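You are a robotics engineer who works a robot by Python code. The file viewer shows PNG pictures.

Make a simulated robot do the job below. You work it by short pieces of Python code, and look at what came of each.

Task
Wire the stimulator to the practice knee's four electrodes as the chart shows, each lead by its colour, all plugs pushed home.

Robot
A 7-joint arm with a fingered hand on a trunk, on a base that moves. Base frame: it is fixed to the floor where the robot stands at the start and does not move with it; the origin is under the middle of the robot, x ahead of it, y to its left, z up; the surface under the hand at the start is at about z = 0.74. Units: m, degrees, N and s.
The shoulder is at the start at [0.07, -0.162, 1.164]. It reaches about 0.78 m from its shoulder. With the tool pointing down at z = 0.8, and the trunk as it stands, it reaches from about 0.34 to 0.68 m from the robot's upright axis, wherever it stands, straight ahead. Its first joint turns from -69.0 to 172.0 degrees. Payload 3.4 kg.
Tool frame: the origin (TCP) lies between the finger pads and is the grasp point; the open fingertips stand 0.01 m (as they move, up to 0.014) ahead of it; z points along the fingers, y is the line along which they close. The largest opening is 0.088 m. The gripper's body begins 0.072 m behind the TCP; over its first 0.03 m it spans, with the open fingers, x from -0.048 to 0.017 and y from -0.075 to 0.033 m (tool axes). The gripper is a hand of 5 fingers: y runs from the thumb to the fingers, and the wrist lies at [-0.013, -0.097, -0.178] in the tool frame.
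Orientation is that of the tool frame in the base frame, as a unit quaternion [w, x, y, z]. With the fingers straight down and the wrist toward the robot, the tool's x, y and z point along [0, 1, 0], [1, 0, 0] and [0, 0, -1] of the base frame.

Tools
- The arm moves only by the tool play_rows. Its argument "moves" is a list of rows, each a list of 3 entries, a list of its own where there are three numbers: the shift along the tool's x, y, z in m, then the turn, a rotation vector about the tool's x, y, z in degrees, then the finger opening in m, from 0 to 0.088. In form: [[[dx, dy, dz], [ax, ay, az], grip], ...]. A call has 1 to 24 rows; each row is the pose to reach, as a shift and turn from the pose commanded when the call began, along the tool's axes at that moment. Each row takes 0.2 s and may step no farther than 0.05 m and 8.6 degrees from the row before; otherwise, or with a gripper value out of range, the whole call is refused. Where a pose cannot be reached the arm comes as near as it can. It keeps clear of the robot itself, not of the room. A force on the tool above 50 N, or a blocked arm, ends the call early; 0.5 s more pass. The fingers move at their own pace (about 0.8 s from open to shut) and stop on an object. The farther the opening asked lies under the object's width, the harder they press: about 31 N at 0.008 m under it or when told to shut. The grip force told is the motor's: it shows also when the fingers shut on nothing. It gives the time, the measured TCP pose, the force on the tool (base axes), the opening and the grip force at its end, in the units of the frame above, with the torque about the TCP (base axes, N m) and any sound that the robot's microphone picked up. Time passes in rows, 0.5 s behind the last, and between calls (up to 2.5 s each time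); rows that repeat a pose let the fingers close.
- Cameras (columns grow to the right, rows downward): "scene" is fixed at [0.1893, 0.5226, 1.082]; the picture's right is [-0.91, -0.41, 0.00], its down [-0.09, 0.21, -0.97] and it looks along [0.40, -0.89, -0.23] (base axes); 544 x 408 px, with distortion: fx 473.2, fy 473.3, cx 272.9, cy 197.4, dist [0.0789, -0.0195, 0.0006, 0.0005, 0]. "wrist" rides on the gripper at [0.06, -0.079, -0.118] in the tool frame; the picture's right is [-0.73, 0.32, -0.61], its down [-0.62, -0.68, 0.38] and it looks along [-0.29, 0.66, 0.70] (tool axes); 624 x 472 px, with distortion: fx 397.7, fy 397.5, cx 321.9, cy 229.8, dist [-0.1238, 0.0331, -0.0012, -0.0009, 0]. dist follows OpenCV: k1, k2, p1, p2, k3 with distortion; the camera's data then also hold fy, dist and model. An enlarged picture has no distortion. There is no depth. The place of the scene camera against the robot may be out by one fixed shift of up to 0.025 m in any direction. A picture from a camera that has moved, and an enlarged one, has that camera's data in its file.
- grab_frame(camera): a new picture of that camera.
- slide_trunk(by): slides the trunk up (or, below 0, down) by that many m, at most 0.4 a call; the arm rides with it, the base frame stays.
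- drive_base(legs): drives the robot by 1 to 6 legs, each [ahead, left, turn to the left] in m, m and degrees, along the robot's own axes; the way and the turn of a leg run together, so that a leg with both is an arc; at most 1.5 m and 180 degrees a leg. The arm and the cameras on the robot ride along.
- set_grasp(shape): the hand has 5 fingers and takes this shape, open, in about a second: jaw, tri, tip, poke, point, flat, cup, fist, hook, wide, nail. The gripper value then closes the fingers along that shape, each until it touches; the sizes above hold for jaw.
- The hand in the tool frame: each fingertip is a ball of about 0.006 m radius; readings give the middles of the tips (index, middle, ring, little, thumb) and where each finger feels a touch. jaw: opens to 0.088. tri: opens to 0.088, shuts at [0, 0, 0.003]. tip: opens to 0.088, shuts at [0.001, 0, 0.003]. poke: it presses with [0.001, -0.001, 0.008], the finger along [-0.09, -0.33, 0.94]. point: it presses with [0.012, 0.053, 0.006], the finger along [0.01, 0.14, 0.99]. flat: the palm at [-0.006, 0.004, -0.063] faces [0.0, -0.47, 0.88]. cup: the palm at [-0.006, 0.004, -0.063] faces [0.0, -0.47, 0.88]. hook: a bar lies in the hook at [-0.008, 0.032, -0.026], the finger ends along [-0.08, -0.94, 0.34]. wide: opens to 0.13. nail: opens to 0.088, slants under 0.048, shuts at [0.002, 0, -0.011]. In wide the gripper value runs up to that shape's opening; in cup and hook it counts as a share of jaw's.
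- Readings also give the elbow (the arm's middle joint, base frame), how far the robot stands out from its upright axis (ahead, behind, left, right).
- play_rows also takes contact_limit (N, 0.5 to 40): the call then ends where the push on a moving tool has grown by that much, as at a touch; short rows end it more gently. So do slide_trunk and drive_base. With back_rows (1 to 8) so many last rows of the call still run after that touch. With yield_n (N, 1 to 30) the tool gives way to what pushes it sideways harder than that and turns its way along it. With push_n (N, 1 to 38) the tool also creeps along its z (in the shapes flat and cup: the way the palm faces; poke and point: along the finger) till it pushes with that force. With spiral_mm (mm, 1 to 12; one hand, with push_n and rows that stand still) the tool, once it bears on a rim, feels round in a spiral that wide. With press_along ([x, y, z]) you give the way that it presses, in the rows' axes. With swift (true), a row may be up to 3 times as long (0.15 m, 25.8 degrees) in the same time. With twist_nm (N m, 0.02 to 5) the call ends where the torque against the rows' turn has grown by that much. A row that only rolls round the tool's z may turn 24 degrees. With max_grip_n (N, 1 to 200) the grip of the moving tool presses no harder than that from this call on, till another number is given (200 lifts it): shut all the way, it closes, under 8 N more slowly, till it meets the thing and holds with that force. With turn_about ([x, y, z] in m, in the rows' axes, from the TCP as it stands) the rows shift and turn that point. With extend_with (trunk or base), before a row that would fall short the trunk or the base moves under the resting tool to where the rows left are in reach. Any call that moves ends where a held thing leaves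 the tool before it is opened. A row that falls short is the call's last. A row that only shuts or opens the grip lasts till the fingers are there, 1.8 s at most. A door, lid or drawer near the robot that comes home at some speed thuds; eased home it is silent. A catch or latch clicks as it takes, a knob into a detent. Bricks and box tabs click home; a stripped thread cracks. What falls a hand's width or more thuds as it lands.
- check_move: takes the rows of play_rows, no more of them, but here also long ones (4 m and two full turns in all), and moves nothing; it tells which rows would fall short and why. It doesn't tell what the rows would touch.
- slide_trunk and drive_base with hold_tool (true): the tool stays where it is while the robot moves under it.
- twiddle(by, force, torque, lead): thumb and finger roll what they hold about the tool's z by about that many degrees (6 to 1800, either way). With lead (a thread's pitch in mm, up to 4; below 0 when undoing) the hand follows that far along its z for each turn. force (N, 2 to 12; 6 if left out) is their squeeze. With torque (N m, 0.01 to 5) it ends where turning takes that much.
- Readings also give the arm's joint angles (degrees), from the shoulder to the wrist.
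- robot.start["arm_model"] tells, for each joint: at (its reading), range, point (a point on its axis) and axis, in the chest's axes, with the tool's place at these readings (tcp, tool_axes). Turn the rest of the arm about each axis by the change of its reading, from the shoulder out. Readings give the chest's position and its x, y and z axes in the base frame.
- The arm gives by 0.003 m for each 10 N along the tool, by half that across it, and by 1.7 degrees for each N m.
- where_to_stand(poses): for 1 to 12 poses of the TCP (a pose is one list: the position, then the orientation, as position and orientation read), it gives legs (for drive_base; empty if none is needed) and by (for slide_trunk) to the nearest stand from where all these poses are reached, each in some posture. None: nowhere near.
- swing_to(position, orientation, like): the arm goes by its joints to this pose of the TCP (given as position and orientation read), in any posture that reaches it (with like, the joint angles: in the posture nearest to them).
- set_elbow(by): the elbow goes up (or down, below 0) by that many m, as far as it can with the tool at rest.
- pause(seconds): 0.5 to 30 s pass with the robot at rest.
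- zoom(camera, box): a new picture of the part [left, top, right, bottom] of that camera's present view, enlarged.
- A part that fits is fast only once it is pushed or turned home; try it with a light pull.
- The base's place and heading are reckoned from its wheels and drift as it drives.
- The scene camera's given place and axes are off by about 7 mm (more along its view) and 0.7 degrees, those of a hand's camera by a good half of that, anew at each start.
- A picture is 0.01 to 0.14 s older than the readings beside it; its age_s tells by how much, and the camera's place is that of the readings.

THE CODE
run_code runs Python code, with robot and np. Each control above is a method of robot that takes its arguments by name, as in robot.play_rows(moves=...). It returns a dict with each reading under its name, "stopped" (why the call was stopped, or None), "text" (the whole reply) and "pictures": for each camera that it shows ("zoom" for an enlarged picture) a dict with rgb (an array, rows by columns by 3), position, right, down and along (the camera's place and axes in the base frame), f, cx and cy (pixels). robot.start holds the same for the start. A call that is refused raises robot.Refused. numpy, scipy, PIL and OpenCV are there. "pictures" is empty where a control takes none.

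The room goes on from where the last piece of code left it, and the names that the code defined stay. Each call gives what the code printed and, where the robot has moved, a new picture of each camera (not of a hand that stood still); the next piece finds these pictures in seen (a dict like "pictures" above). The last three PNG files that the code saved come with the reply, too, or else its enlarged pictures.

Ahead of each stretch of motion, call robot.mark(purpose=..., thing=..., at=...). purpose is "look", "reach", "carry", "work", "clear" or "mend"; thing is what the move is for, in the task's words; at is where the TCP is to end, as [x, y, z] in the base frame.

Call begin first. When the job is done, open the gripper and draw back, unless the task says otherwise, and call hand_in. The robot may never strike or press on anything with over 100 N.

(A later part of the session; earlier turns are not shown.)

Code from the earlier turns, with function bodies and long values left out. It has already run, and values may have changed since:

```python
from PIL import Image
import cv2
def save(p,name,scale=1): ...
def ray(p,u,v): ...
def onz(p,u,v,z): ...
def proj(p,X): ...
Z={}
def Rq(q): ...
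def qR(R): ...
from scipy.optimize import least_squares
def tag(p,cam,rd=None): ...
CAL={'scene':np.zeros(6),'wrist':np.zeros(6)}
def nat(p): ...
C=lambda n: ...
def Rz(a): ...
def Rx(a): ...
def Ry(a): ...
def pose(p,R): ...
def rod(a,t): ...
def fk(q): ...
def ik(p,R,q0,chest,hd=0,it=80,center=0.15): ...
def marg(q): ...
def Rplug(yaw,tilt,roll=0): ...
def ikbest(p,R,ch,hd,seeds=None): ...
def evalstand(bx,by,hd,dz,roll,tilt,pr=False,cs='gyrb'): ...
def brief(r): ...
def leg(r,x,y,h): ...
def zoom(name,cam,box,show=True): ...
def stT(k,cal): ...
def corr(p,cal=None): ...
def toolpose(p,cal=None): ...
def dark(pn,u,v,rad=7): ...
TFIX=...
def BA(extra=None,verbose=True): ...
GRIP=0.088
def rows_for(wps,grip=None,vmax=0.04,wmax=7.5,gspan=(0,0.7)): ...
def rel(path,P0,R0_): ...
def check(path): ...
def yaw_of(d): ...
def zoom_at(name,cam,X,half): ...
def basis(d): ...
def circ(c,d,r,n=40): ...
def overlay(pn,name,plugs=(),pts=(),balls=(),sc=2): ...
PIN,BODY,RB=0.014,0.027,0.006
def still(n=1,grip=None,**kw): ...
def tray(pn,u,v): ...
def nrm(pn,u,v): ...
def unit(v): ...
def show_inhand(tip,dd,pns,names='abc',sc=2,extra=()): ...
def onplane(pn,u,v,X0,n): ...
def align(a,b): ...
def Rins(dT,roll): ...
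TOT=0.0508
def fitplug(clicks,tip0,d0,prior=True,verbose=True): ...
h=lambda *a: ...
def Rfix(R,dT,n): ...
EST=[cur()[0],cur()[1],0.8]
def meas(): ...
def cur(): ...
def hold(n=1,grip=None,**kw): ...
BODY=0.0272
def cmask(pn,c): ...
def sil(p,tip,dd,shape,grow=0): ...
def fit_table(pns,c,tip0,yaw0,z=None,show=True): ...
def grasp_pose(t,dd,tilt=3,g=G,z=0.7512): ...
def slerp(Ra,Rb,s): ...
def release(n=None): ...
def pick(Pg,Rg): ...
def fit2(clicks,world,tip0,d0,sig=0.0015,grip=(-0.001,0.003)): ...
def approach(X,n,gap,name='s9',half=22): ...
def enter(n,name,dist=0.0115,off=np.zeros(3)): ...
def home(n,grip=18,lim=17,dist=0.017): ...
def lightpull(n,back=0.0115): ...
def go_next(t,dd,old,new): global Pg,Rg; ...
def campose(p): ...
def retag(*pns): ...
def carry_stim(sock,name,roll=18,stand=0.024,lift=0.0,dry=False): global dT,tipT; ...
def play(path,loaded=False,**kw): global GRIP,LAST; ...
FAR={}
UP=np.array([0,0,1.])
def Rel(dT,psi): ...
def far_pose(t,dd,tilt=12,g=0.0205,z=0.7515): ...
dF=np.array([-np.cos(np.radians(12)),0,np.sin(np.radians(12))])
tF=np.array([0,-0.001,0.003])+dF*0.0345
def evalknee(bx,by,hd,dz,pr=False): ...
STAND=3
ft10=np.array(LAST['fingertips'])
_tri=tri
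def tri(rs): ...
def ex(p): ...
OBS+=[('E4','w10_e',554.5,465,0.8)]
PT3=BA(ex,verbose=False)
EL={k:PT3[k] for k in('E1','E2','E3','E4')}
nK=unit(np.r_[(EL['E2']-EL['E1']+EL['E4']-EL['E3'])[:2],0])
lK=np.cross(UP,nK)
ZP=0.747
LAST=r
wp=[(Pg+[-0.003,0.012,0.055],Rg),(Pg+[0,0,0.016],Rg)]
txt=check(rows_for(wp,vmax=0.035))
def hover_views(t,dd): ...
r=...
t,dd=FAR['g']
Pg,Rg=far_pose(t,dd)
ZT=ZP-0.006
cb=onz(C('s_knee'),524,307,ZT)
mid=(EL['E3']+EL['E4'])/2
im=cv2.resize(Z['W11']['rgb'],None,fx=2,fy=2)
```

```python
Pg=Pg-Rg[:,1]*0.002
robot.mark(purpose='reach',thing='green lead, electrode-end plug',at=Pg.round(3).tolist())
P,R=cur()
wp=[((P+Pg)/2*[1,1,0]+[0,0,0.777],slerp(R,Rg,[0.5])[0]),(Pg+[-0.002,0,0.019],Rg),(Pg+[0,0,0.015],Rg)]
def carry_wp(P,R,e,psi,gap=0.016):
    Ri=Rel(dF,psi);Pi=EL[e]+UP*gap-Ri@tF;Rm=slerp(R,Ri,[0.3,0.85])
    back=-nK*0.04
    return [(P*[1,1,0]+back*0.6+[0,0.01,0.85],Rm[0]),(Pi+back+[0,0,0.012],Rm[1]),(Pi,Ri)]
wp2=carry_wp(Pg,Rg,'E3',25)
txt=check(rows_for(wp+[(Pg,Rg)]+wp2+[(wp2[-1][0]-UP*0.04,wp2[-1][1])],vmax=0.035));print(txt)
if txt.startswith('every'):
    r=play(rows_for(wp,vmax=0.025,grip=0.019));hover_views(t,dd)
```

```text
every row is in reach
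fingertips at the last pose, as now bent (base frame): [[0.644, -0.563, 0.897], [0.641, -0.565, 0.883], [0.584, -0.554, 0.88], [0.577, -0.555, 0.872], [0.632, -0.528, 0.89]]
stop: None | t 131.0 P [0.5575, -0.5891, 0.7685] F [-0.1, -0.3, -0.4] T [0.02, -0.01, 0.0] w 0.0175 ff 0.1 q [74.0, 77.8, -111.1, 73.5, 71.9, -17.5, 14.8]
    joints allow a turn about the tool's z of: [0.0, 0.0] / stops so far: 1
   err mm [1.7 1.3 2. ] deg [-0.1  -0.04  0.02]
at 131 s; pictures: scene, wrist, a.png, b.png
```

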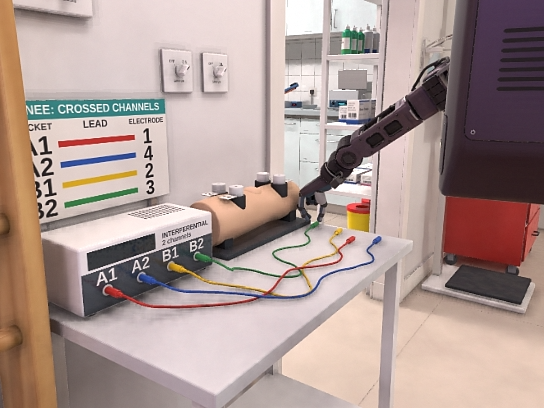

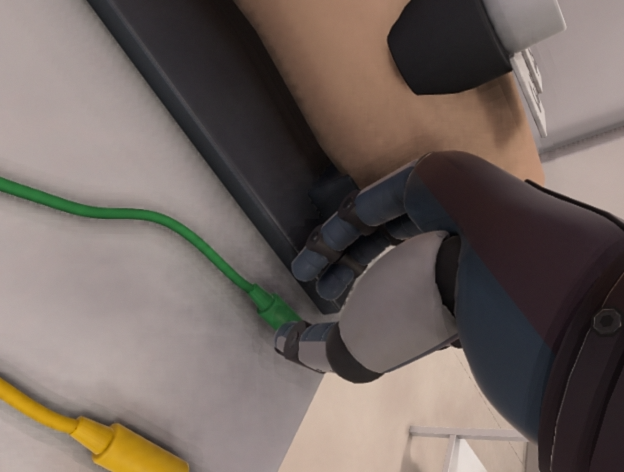

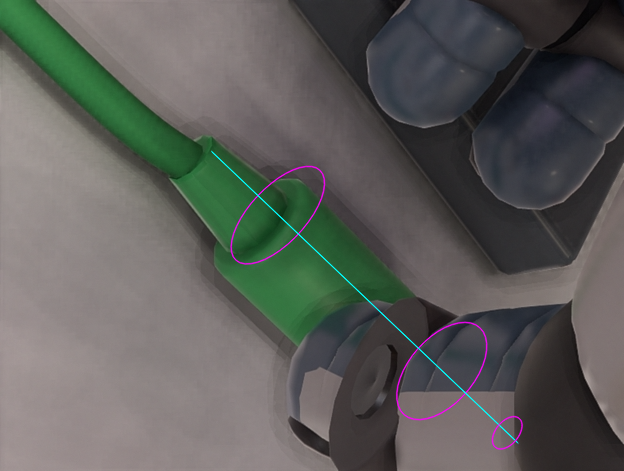

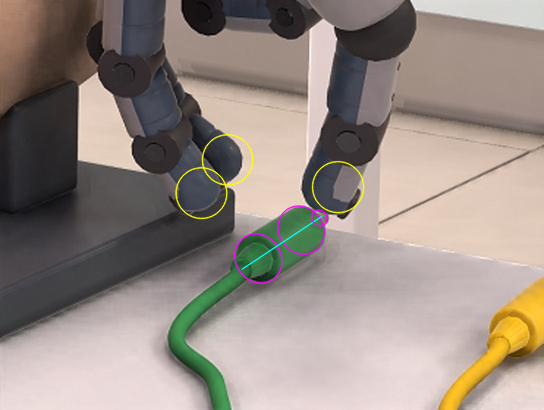

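```python
Pg2=Pg-Rg[:,1]*0.0014
r=play([(Pg2+[0,0,z],Rg,GRIP) for z in (0.013,0.010,0.007,0.004,0.002,0.0)],contact_limit=3)
print(r['fingertips'])
zoom_at('w_h','wrist',Pg,70);zoom_at('s_h','scene',Pg+[0,0,0.008],22);
```

```text
stop: stopped in row 6: the force on the tool changed by as much as was asked; the commanded pose now lies on the row's line, as far along as the tool got | t 133.0 P [0.555, -0.5909, 0.7519] F [-1.1, 1.3, 1.8] T [0.0, -0.03, 0.04] w 0.0182 ff 0.0 q [71.3, 76.4, -111.4, 71.3, 71.8, -14.6, 15.8]
    touch: [-, [-0.0068, 0.0255, 0.002], -, -, -] / joints allow a turn about the tool's z of: [0.0, 0.0] / stops so far: 1 / stopped in row 6: the force on the tool changed by as much as was asked; the commanded pose now lies on the row's line, as far along as the tool got
   err mm [ 0.6 -0.6  0.4] deg [-0.18 -0.11  0.19]
[[0.0072, 0.0157, 0.0047], [-0.0073, 0.0141, 0.0022], [-0.0215, -0.0056, -0.0458], [-0.0316, -0.0072, -0.0527], [-0.0009, -0.0159, 0.0025]]
at 133 s; pictures: scene, wrist, 290_zoom.png, 292_zoom.png
```

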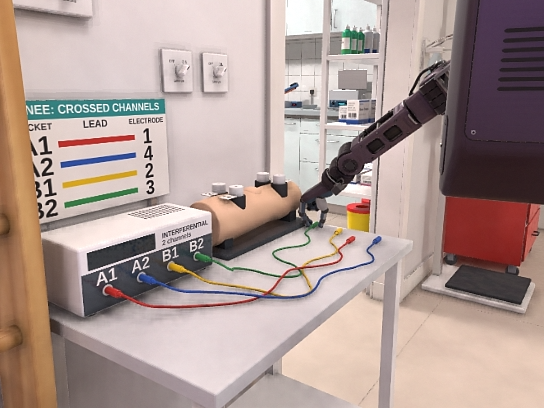

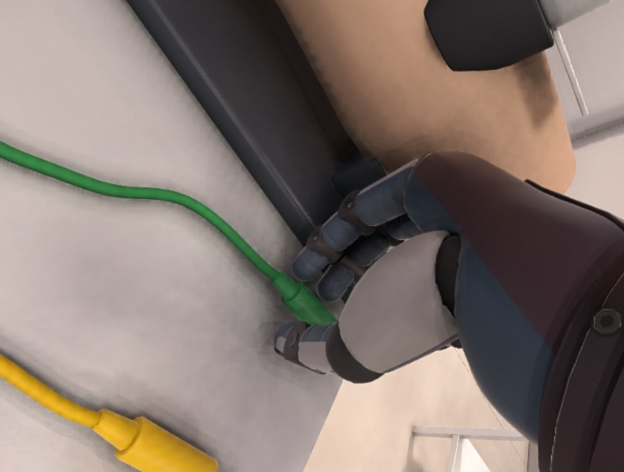

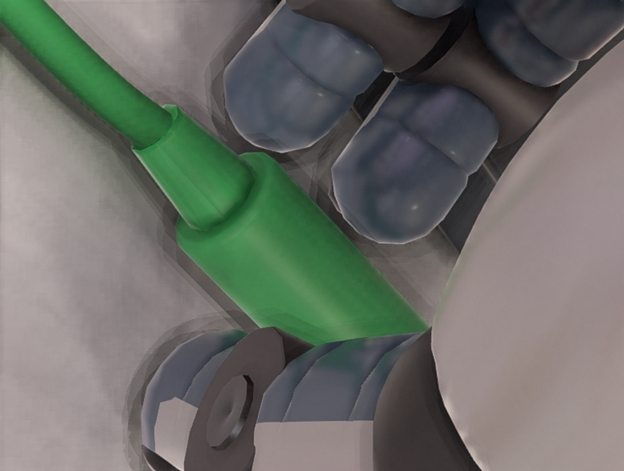

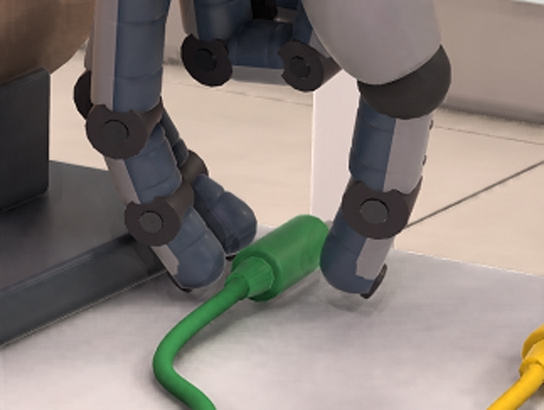

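```python
P,R=cur();P=P-R[:,1]*0.002+dd*0.0008
r=play([(P,R,GRIP),(P-UP*0.0006,R,GRIP)],loaded=True)
r=hold(4,push_n=3);print(r['fingertips'])
zoom_at('s_h','scene',Pg+[0,0,0.008],22);
```

```text
stop: None | t 133.6 P [0.5523, -0.5924, 0.7533] F [-0.7, 0.6, 2.1] T [-0.03, -0.08, 0.03] w 0.0181 ff 0.1 q [71.2, 76.8, -111.4, 71.5, 72.0, -14.4, 15.4]
    touch: [-, [-0.0069, 0.0274, 0.002], -, -, -] / joints allow a turn about the tool's z of: [0.0, 0.0] / stops so far: 1
   err mm [-0.7 -0.8  2. ] deg [0. 0. 0.]
stop: None | t 134.8 P [0.5524, -0.5927, 0.7534] F [-0.8, -0.8, 2.6] T [-0.02, -0.03, 0.01] w 0.0187 ff 0.0 q [71.1, 76.8, -111.3, 71.6, 71.5, -14.3, 15.9]
    mean force: [-0.73, 0.43, 2.43] / touch: [[0.0094, 0.0148, 0.0098], [-0.0065, 0.0276, 0.0015], -, -, -] / joints allow a turn about the tool's z of: [0.0, 0.0] / stops so far: 1
   err mm [-0.6 -1.1  2.1] deg [-0.   -0.02 -0.16]
[[0.0072, 0.0157, 0.0047], [-0.0074, 0.0162, 0.0031], [-0.0215, -0.0056, -0.0458], [-0.0316, -0.0072, -0.0527], [-0.0009, -0.0159, 0.0025]]
at 135 s; pictures: scene, wrist, 297_zoom.png
```

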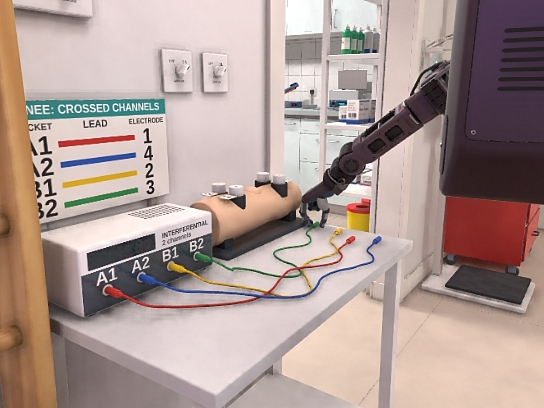

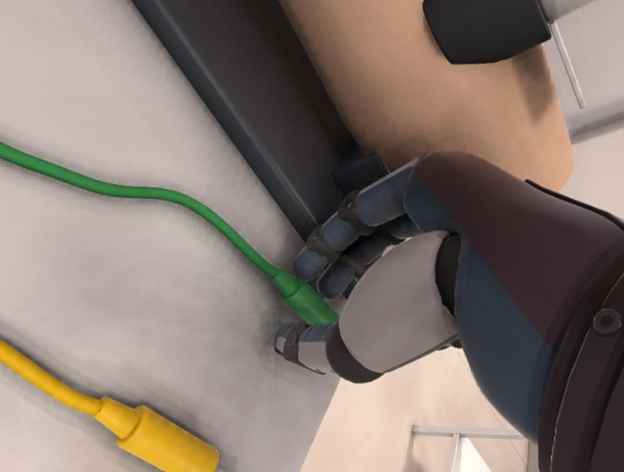

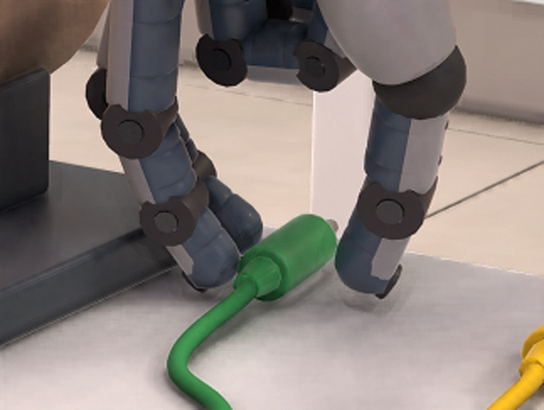

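```python
P,R=cur();R=R@Rx(-3);P=P-R[:,1]*0.0005
r=play([(P,R,GRIP)]*4,push_n=4);print(r['fingertips'])
r=hold(3,grip=0.0,push_n=4,max_grip_n=5);print(r['fingertips'])
zoom_at('w_h','wrist',Pg,70);zoom_at('s_h','scene',Pg+[0,0,0.008],22);
```

```text
stop: None | t 135.8 P [0.5514, -0.5918, 0.7518] F [-0.2, -0.1, 3.0] T [0.01, 0.05, 0.01] w 0.0186 ff 0.0 q [68.1, 77.8, -109.2, 72.5, 64.4, -10.6, 22.5]
    mean force: [-0.13, 0.38, 2.86] / touch: [[0.011, 0.0162, 0.0101], -, -, -, [0.002, -0.0187, 0.0102]] / joints allow a turn about the tool's z of: [0.0, 0.0] / stops so far: 1
   err mm [-0.5  0.9 -1.6] deg [0.07 0.06 0.  ]
[[0.0085, 0.0165, 0.0035], [-0.0074, 0.0162, 0.0031], [-0.0215, -0.0056, -0.0458], [-0.0316, -0.0072, -0.0527], [-0.001, -0.0167, 0.0031]]
stop: None | t 137.0 P [0.5513, -0.5922, 0.7527] F [1.0, 1.0, 2.4] T [0.0, -0.01, -0.01] w 0.0068 ff 5.0 q [68.0, 77.8, -109.2, 72.4, 64.3, -10.3, 22.6]
    mean force: [1.18, 0.16, 4.21] / touch: [[0.0089, 0.0079, 0.0066], [-0.0058, 0.0047, 0.0051], -, -, [0.0004, -0.0058, 0.004]] / joints allow a turn about the tool's z of: [0.0, 0.0] / stops so far: 1
   err mm [-0.1 -0.4  0.9] deg [ 0.08 -0.24  0.03]
[[0.0074, 0.0091, 0.004], [-0.0069, 0.0094, 0.0035], [-0.0216, -0.0059, -0.0493], [-0.0306, -0.007, -0.0535], [-0.0002, -0.0103, 0.0035]]
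at 137 s; pictures: scene, wrist, 302_zoom.png, 304_zoom.png
```

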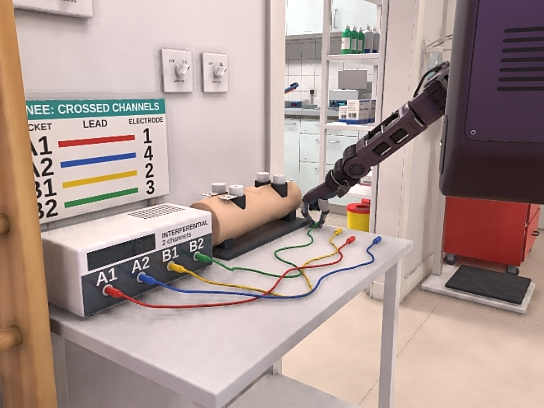

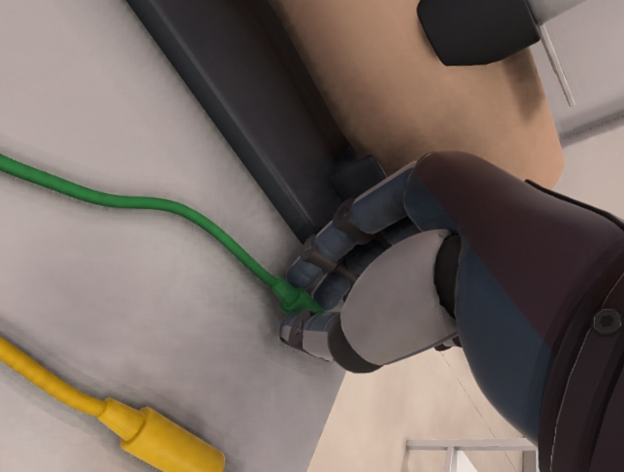

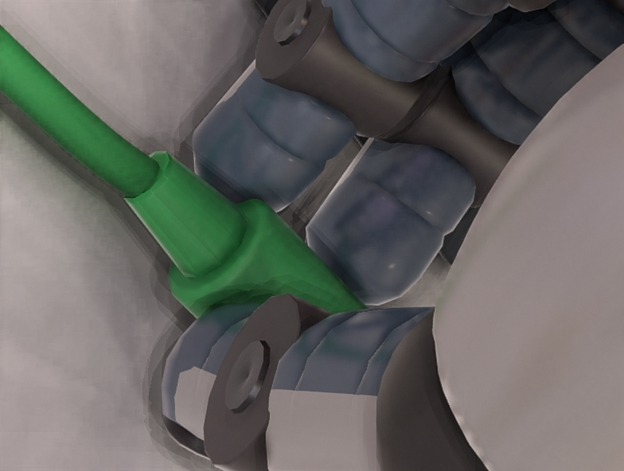

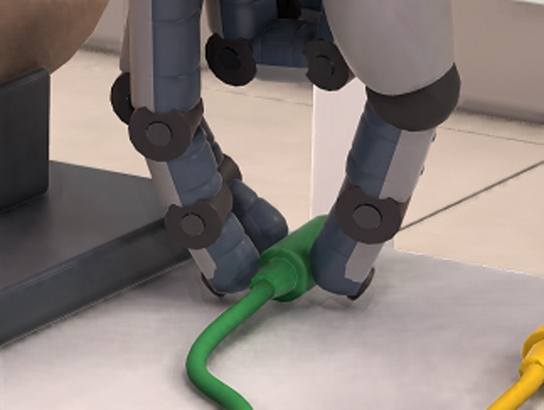

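```python
robot.mark(purpose='carry',thing='green lead to electrode 3',at=(EL['E3']+[0,0,0.05]).round(3).tolist())
P,R=cur()
r=play([(P+[-0.0005,0,0.003],R,0),(P+[-0.003,0.003,0.010],R,0),(P+[-0.009,0.009,0.018],R,0)]);print(r['fingertips'])
P,R=cur()
zoom_at('w_h','wrist',P,70);zoom_at('s_h','scene',P,22);
```

```text
stop: None | t 138.1 P [0.5424, -0.5827, 0.7675] F [1.1, -0.2, 0.4] T [0.0, 0.0, 0.04] w 0.0068 ff 5.0 q [67.8, 81.9, -105.7, 79.6, 56.2, -14.7, 28.7]
    touch: [[0.0072, 0.0049, 0.0033], [-0.0061, 0.0055, 0.0051], -, -, [0.0004, -0.0055, 0.003]] / joints allow a turn about the tool's z of: [0.0, 0.0] / stops so far: 1
   err mm [ 0.1  0.5 -3.2] deg [-0.09  0.25  0.05]
[[0.0074, 0.0091, 0.0039], [-0.0071, 0.0089, 0.0028], [-0.0211, -0.0039, -0.0526], [-0.0308, -0.0044, -0.0572], [-0.0002, -0.0103, 0.0035]]
at 138 s; pictures: scene, wrist, 308_zoom.png, 310_zoom.png
```

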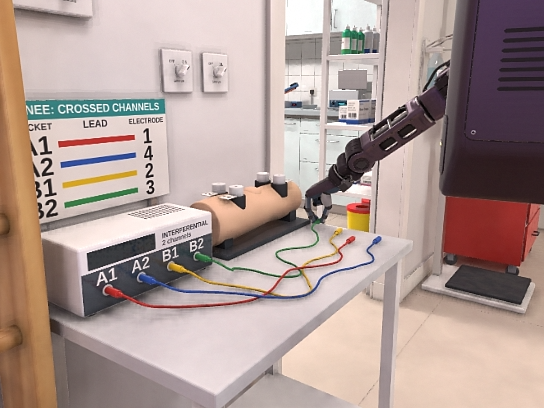

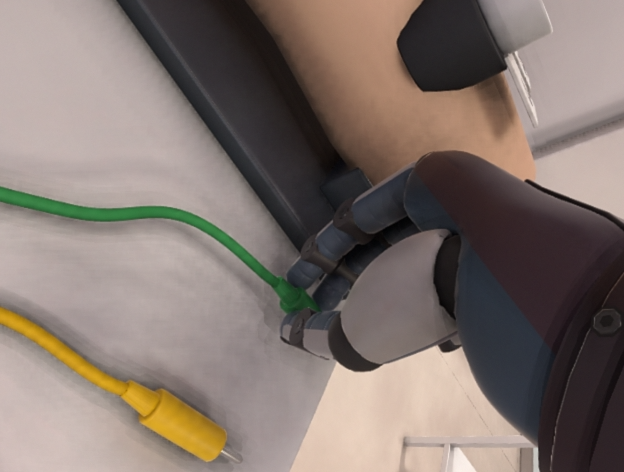

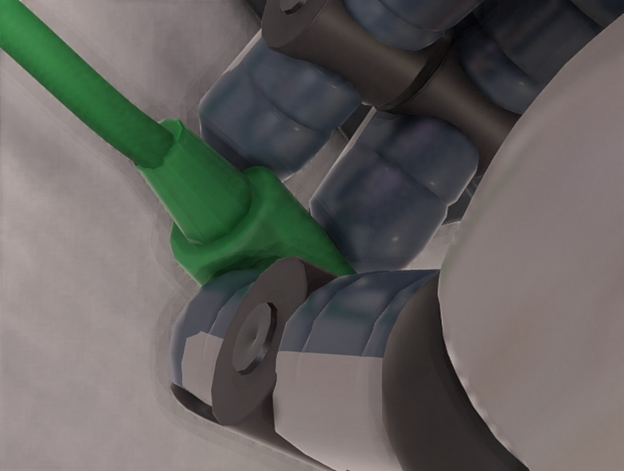

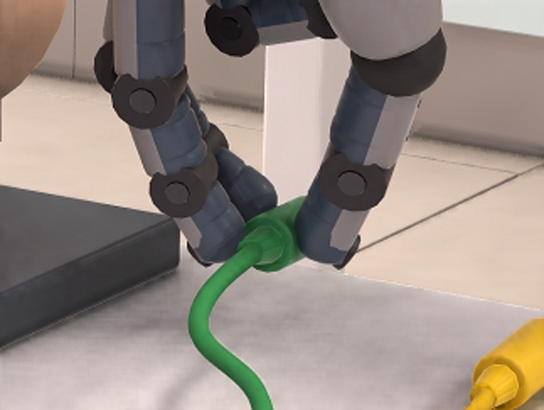

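```python
def carry_el(e,psi,wpf=None,grip=8):
    P,R=cur()
    wp=(wpf or carry_wp)(P,R,e,psi)
    path=rows_for(wp,vmax=0.025,wmax=6.5)
    txt=check(path);print(txt[:300])
    if not txt.startswith('every'): return
    r=play(path,max_grip_n=grip);print(r['fingertips'])
    views_el(e)
def views_el(e):
    P,R=cur()
    zoom_at('w8','wrist',P+R@np.array([0.002,0,0.003]),75);zoom_at('s8','scene',(P+EL[e])/2+[0,0,0.004],27);retag('w8','s8')
    show_inhand(tF,dF,['w8','s8'],extra=[EL[e]])
carry_el('E3',25)
```

```text
every row is in reach
fingertips at the last pose, as now bent (base frame): [[0.642, -0.555, 0.935], [0.638, -0.556, 0.921], [0.579, -0.558, 0.919], [0.572, -0.559, 0.911], [0.634, -0.537, 0.928]]
stop: None | t 144.4 P [0.6339, -0.5469, 0.9281] F [0.2, 0.0, 0.1] T [0.01, 0.0, -0.01] w 0.0062 ff 8.1 q [6.1, 29.4, 30.7, 94.0, 29.8, -33.6, 76.7]
    touch: [[0.0064, 0.0063, 0.0031], [-0.007, 0.0049, 0.0057], -, -, [0.0003, -0.0056, 0.0033]] / joints allow a turn about the tool's z of: [130.0, -100.0] / stops so far: 1
   err mm [ 0.7  0.5 -2.1] deg [-0.05  0.28 -0.07]
[[0.0061, 0.0096, 0.0034], [-0.0065, 0.008, 0.0033], [-0.0205, -0.0027, -0.0545], [-0.0318, -0.005, -0.0587], [-0.0014, -0.0103, 0.0018]]
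at 144 s; pictures: scene, wrist, a.png, b.png
```

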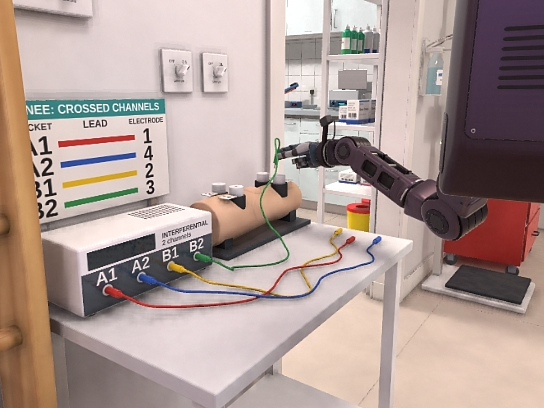

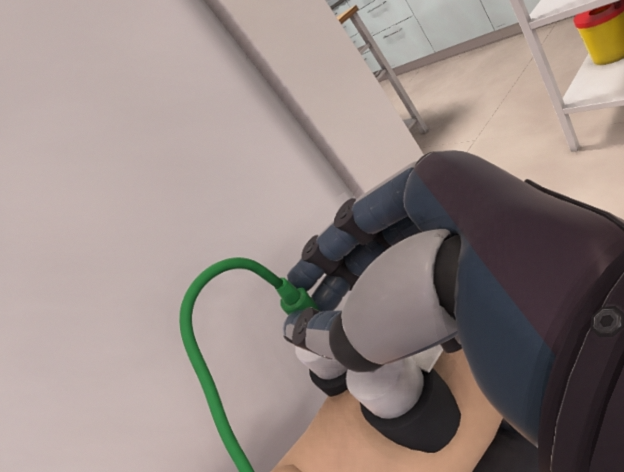

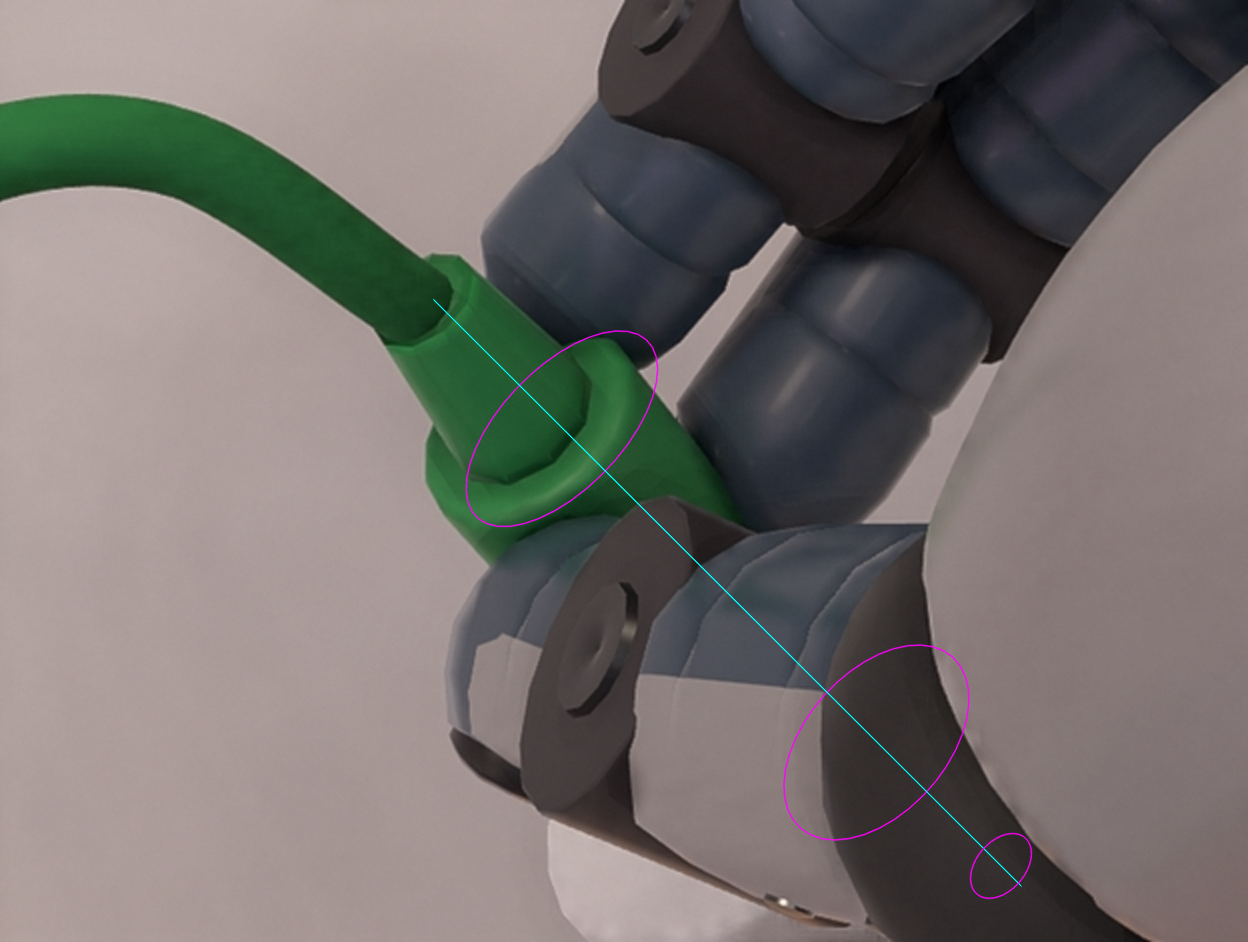

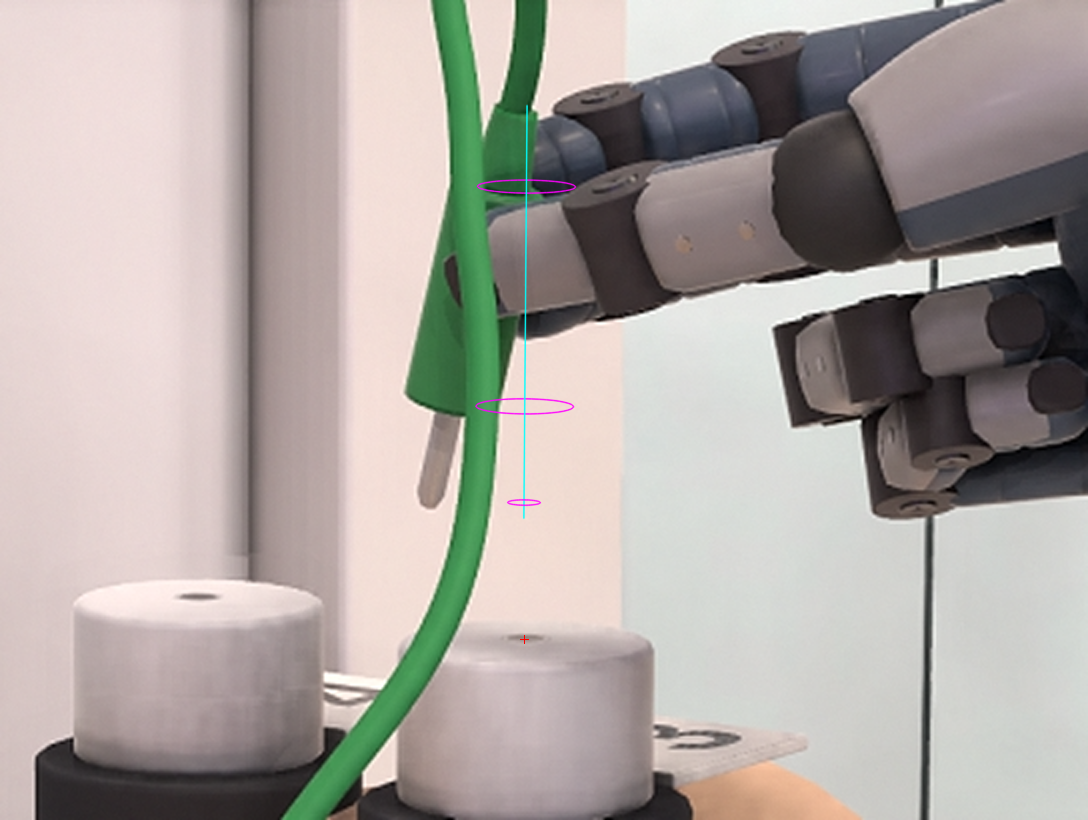

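```python
RC,HC=0.0157,0.0202
def overlay_caps(pn,name,es,de=np.zeros(3),sc=2,plugs=()):
    overlay(pn,name,plugs=plugs,sc=sc);im=np.array(Image.open(name));p=corr(Z[pn])
    for e in es:
        for dz in (0,-HC):
            cv2.polylines(im,[(((proj(p,circ(EL[e]+UP*dz-de,UP,RC,60))+0.5)*sc-0.5)*16).astype(np.int32)],False,(255,0,0),1,cv2.LINE_AA,4)
    save(im,name)
zoom_at('w8c','wrist',(EL['E3']*2+EL['E4'])/3-UP*0.012,85);retag('w8c')
overlay_caps('w8c','c.png',['E3','E4'])
cl=h(('s8',0,428,508),('s8',TOT,517,109),('s8','e',409,385),('s8','e',440,245),('s8','e',515,328),('w8',TOT,427,300),('w8',PIN+BODY,530,424),('w8','e',660,395),('w8','e',735,505),('w8','e',447,512),('w8','e',490,560))
tipT,dT,DE=fit2(cl,[],tF+[0,0,0.01],unit([-0.9,0,0.4]),grip=(-0.0005,0.004))
show_inhand(tipT,dT,['w8'])
```

```text
tip [-0.0296 -0.0002  0.0191] dir [-0.9126  0.0318  0.4077] offset [ 0.0019  0.0011 -0.0011] res [ 0.7 -0.6 -0.2  0.3 -0.4 -0.7 -0.9  1.5 -0.1 -0.5 -0.6  0.5 -0.8 -0.3
 -1.  -0.7  1.8  0.2 -0.   1.3  0.7 -0.8] sd [0.5 0.8 0.8 0.9 0.7 0.8 1.4 0.5]
at 144 s; pictures: c.png, a.png
```

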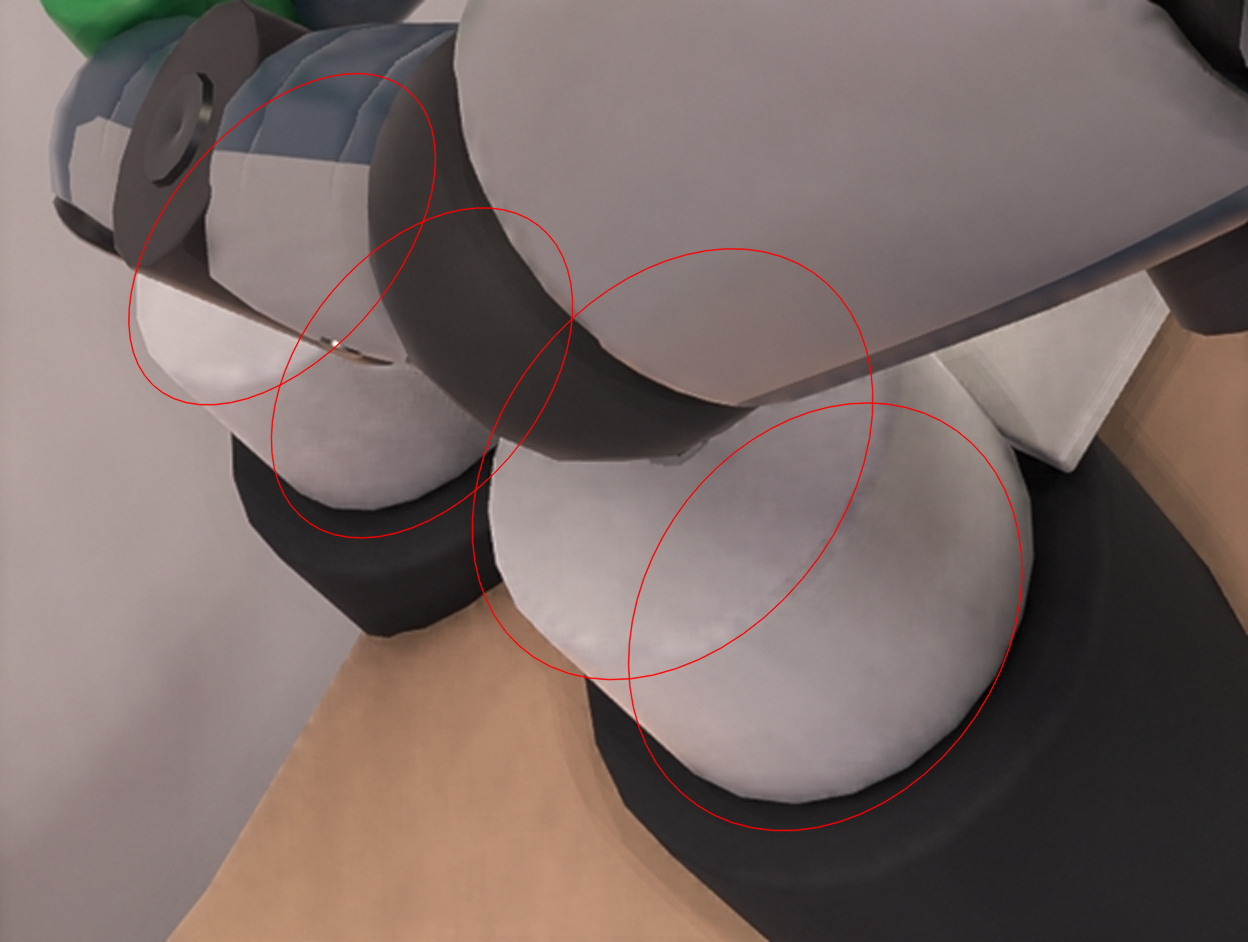

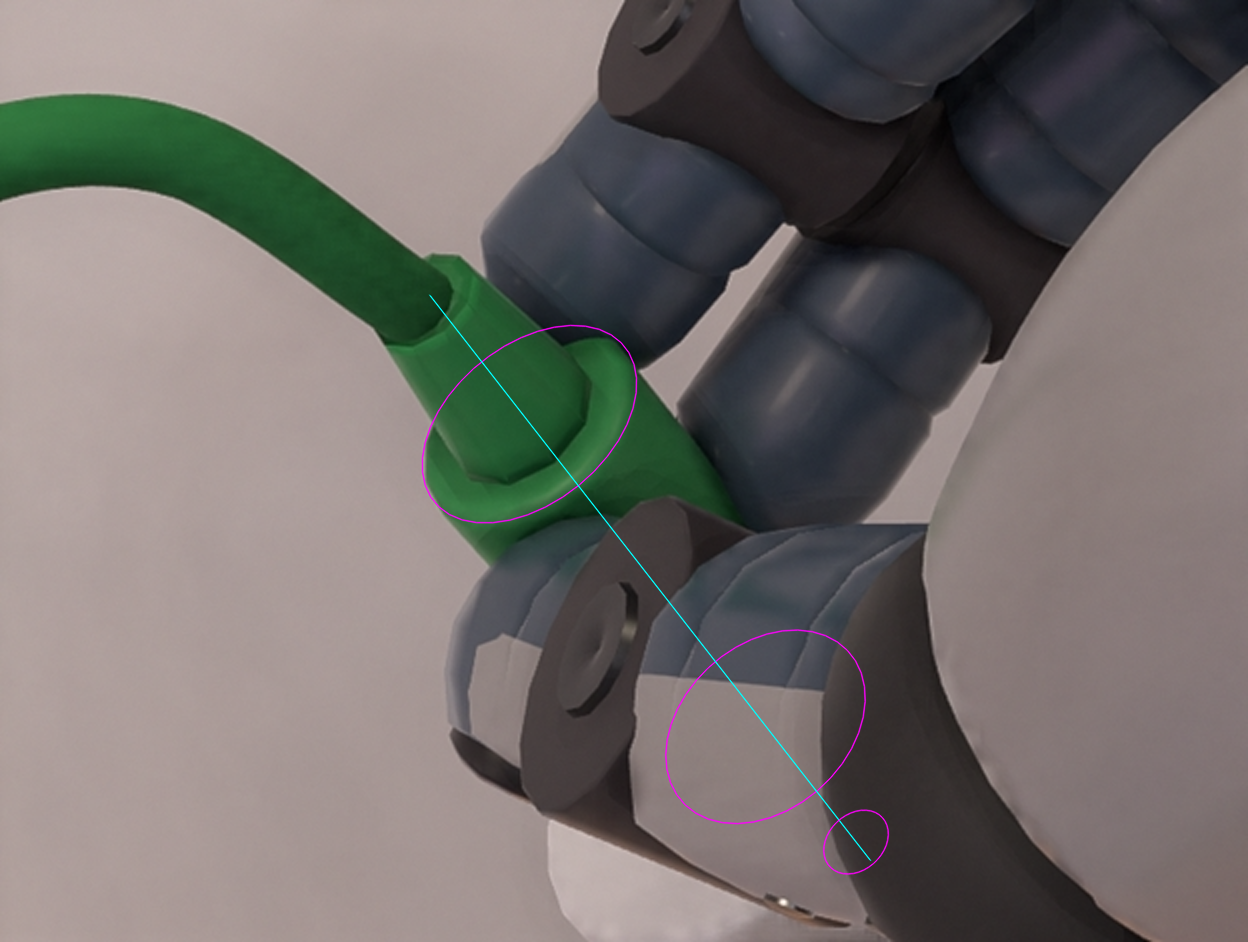

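```python
def fit3(clicks,caps,tip0,d0,sig=0.002,grip=(-0.0005,0.004),world=()):
    rs=[(tray(pn,u,v),k,Z[pn]['cam']) for pn,k,u,v in clicks];a,b=basis(d0);R=toolpose(Z[clicks[0][0]])[1]
    cs=[(ray(corr(Z[pn]),u,v),k) for pn,k,u,v in caps]
    ws=[(ray(corr(Z[w[0]]),w[1],w[2]),w[3],w[4] if len(w)>4 else 0.0005) for w in world]
    def f(x):
        t=x[:3];dd=unit(d0+x[3]*a+x[4]*b);de=x[5:8];rc=RC+x[8];r=[]
        for (o,e),k,cam in rs:
            s=0.0002 if cam=='wrist' else 0.0003
            if cam=='scene': o=o-R.T@de
            if k in('e','p'):
                n=unit(np.cross(e,dd));r.append((abs((t-o)@n)-(RB-0.0001 if k=='e' else 0.0019))/s)
            else:
                w=np.cross(t-dd*k-o,e);p,q=basis(e);r+=[w@p/s,w@q/s]
        for (o,e),(el,k) in cs:
            o=o+de;c=EL[el]
            if k=='side': r.append((abs((c-o)@unit(np.cross(e,UP)))-rc)/0.0004)
            else:
                z=c[2]-(HC if k=='bot' else 0.0008);X=o+e*(z-o[2])/e[2];w=(X-c)[:2]
                g=np.linalg.norm(np.cross(np.cross(UP,np.r_[unit(w),0]),e));g=abs(e[2])/g
                r.append((np.linalg.norm(w)-rc)*g/0.0005)
        for (o,e),X,s in ws:
            w=np.cross(X-o-de,e);p,q=basis(e);r+=[w@p/s,w@q/s]
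        c=t-dd*(t[0]/dd[0]);r+=[(c[1]-grip[0])/0.0008,(c[2]-grip[1])/0.0015,x[3]/0.3,x[4]/0.3,x[8]/0.0003]+list(de/sig)
        return r
    s=least_squares(f,np.r_[tip0,0,0,0,0,0,0],x_scale=[.001]*3+[.03]*2+[.001]*4)
    t=s.x[:3];dd=unit(d0+s.x[3]*a+s.x[4]*b)
    print('tip',t,'dir',dd,'offset',s.x[5:],'res',np.round(s.fun,1),'sd',(np.sqrt(np.diag(np.linalg.inv(s.jac.T@s.jac)))*[1000,1000,1000,57,57,1000,1000,1000,1000]).round(1))
    return t,dd,s.x[5:8]
caps=h(('w8c',('E3','side'),590,682),('w8c',('E3','side'),670,753),('w8c',('E3','side'),945,366),('w8c',('E3','side'),1000,435),('w8c',('E3','bot'),790,803),('w8c',('E3','bot'),930,750),('w8c',('E3','bot'),1032,560),('w8c',('E3','top'),490,510),('w8c',('E4','side'),210,412),('w8c',('E4','side'),280,477),('w8c',('E4','bot'),370,510))
tipT,dT,DE=fit3(cl,caps,tipT,dT)
P,R=cur();print(P+DE+R@tipT-EL['E3'],R@dT)
def approach_el(e,gap=0.003,show=True):
    P,R=cur();Ri=Rfix(R,dT,-UP);Pi=EL[e]+gap*UP-Ri@tipT-DE
    r=play(rows_for([(Pi,Ri)],vmax=0.008,wmax=4));print(r['fingertips'])
    P,R=cur()
    zoom_at('s8','scene',EL[e]+UP*0.02,22);zoom_at('w8','wrist',(P+EL[e]*1.3)/2.3,100);retag('s8','w8')
    overlay('s8','b.png',[(P+DE+R@tipT,R@dT)],pts=[EL[e]],sc=2)
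    overlay_caps('w8','a.png',[e],de=DE,plugs=[(P+R@tipT,R@dT)])
    return r
r=approach_el('E3')
```

```text
tip [-0.0298  0.0007  0.0203] dir [-0.91    0.0375  0.4128] offset [ 0.0007  0.0016 -0.0008  0.0001] res [ 0.6 -0.5  0.2  1.1 -0.6 -0.6 -1.4  1.4 -0.  -1.  -0.9  0.8 -0.5 -0.2
 -0.8  0.6  0.3  0.7 -0.1 -0.5 -0.6 -0.5 -0.3  0.5  0.8 -1.3 -0.   1.8
  0.  -0.   0.5  0.4  0.8 -0.4] sd [0.4 0.7 0.6 0.8 0.6 0.6 0.3 0.5 0.2]
[0.0117 0.0028 0.0161] [ 0.2152  0.0177 -0.9764]
stop: None | t 145.8 P [0.6306, -0.5512, 0.9185] F [-0.7, -0.5, 0.8] T [0.03, -0.01, 0.01] w 0.0062 ff 7.9 q [7.2, 34.0, 28.3, 95.9, 25.2, -47.7, 79.6]
    touch: [[0.0059, 0.0057, 0.0034], [-0.0067, 0.0051, 0.0056], -, -, [0.0, -0.0065, 0.0028]] / joints allow a turn about the tool's z of: [120.0, -120.0] / stops so far: 1
   err mm [ 1.3 -1.8  0.1] deg [-0.08  0.09 -0.26]
[[0.0061, 0.0096, 0.0034], [-0.0065, 0.008, 0.0033], [-0.0205, -0.0027, -0.0545], [-0.0318, -0.005, -0.0587], [-0.0014, -0.0103, 0.0018]]
at 146 s; pictures: scene, wrist, b.png, a.png
```

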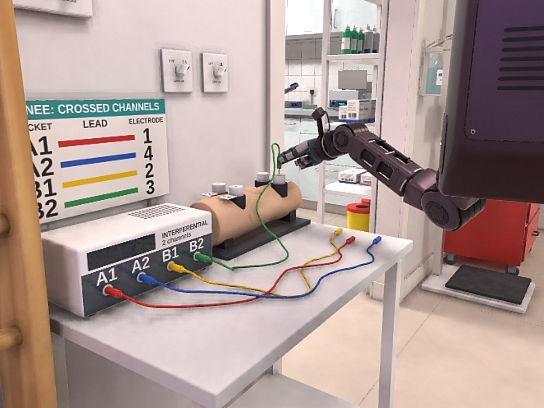

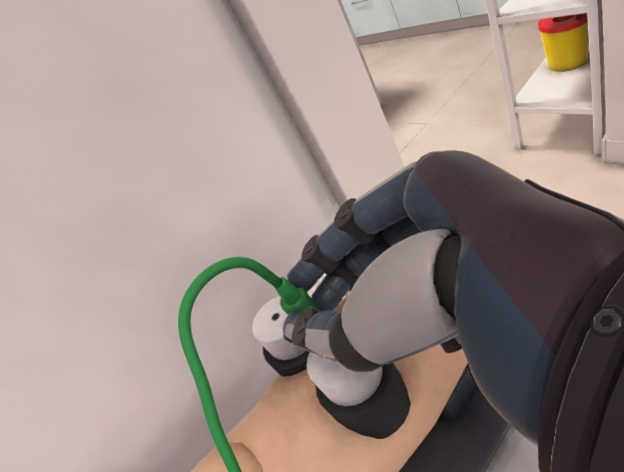

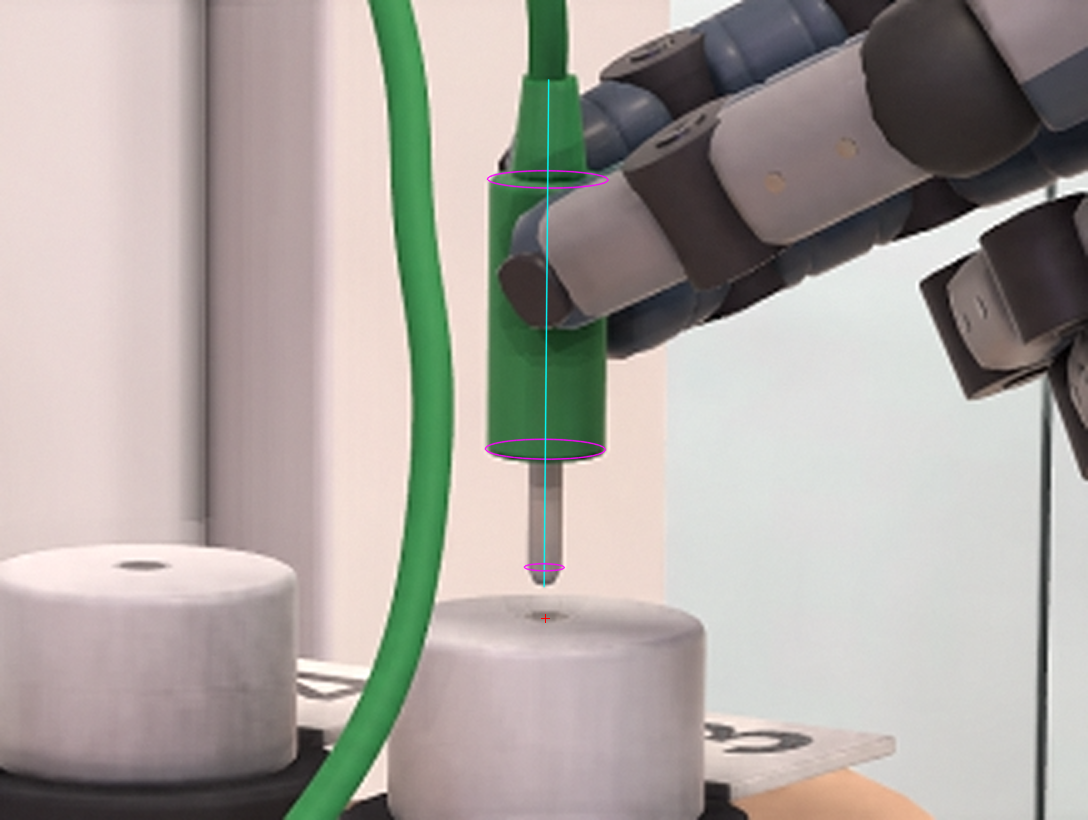

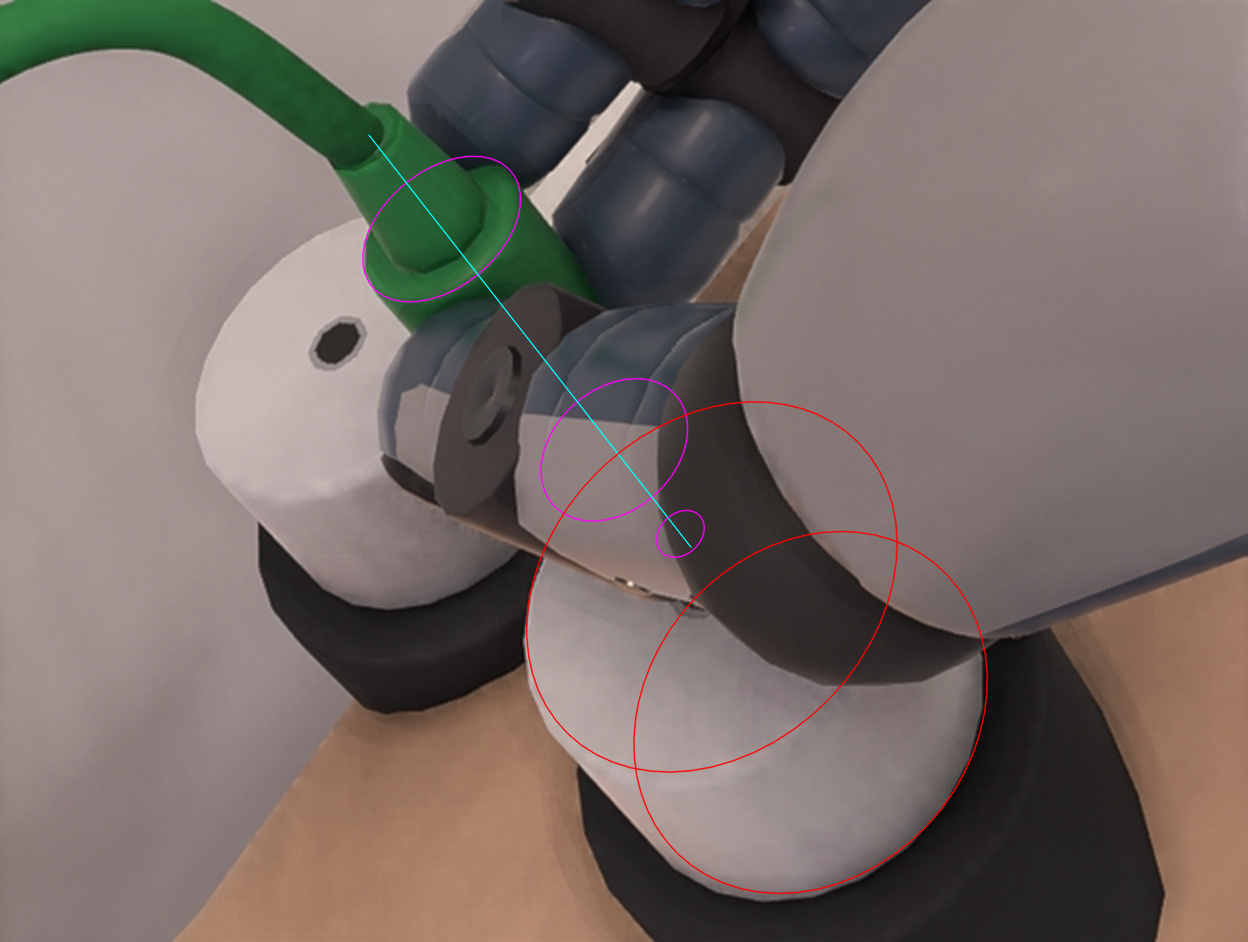

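```python
r=enter(-UP,'green plug into electrode 3',dist=0.0115,off=lK*0.0003)
print(r['fingertips'])
zoom_at('s9','scene',EL['E3']+UP*0.02,22);
```

```text
stop: None | t 147.7 P [0.629, -0.5498, 0.9073] F [-1.2, 0.2, 1.2] T [0.0, 0.01, 0.0] w 0.0062 ff 7.7 q [6.6, 33.1, 28.3, 95.0, 25.2, -46.1, 79.1]
    touch: [[0.0073, 0.0058, 0.0037], [-0.0066, 0.0051, 0.0079], -, -, [0.0012, -0.0065, 0.0036]] / joints allow a turn about the tool's z of: [120.0, -110.0] / stops so far: 1
   err mm [-0.8 -0.1  0.4] deg [ 0.11  0.02 -0.19]
[[0.0061, 0.0096, 0.0034], [-0.0065, 0.008, 0.0033], [-0.0205, -0.0027, -0.0545], [-0.0318, -0.005, -0.0587], [0.0003, -0.0103, 0.0019]]
at 148 s; pictures: scene, wrist, 329_zoom.png
```

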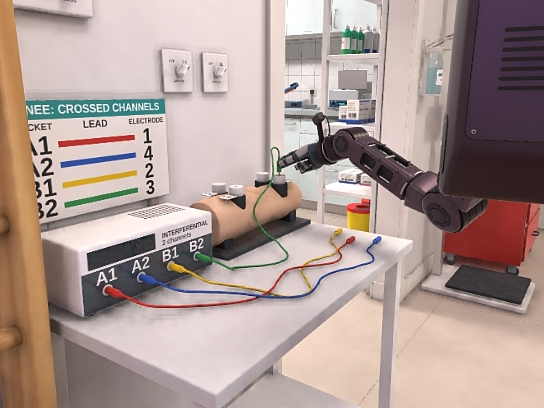

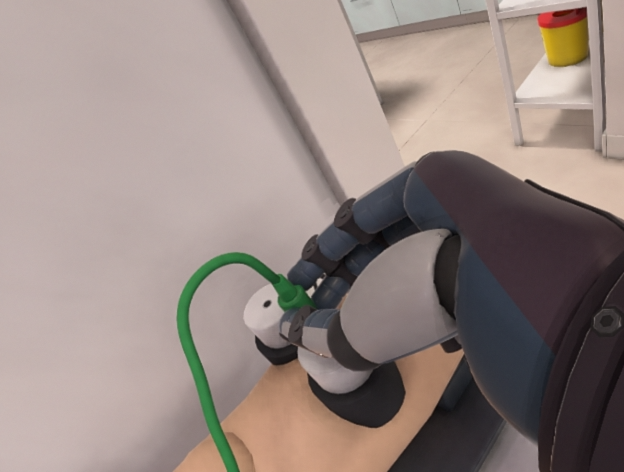

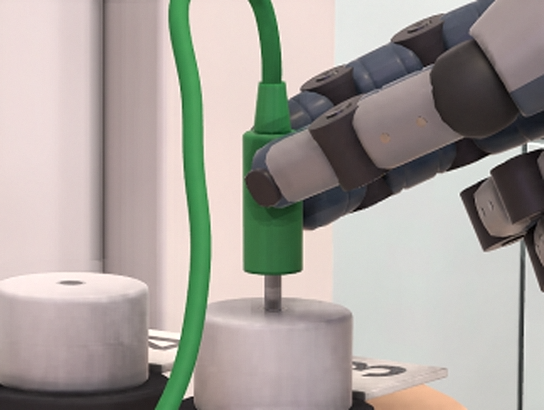

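```python
r=home(-UP,grip=16,lim=17,dist=0.018)
zoom_at('s9','scene',EL['E3']+UP*0.02,22);
```

```text
stop: None | t 151.3 P [0.6286, -0.5502, 0.8956] F [-1.5, 2.0, 11.0] T [0.03, -0.02, -0.02] w 0.006 ff 16.1 q [6.0, 32.4, 28.2, 92.9, 25.8, -42.9, 78.0]
    touch: [[0.0084, 0.0061, 0.0032], [-0.0046, 0.0056, 0.0088], -, -, [0.0019, -0.0065, 0.0035]] / joints allow a turn about the tool's z of: [120.0, -110.0] / heard: snap / stops so far: 1
   err mm [-0.9 -0.4  5.5] deg [ 0.19 -0.65  0.01]
advance 0.011700000000000044 [[0.0088, 0.009, 0.0034], [-0.0065, 0.008, 0.0033], [-0.0205, -0.0027, -0.0545], [-0.0318, -0.005, -0.0587], [0.0017, -0.009, 0.0013]]
at 151 s; pictures: scene, wrist, 333_zoom.png
```

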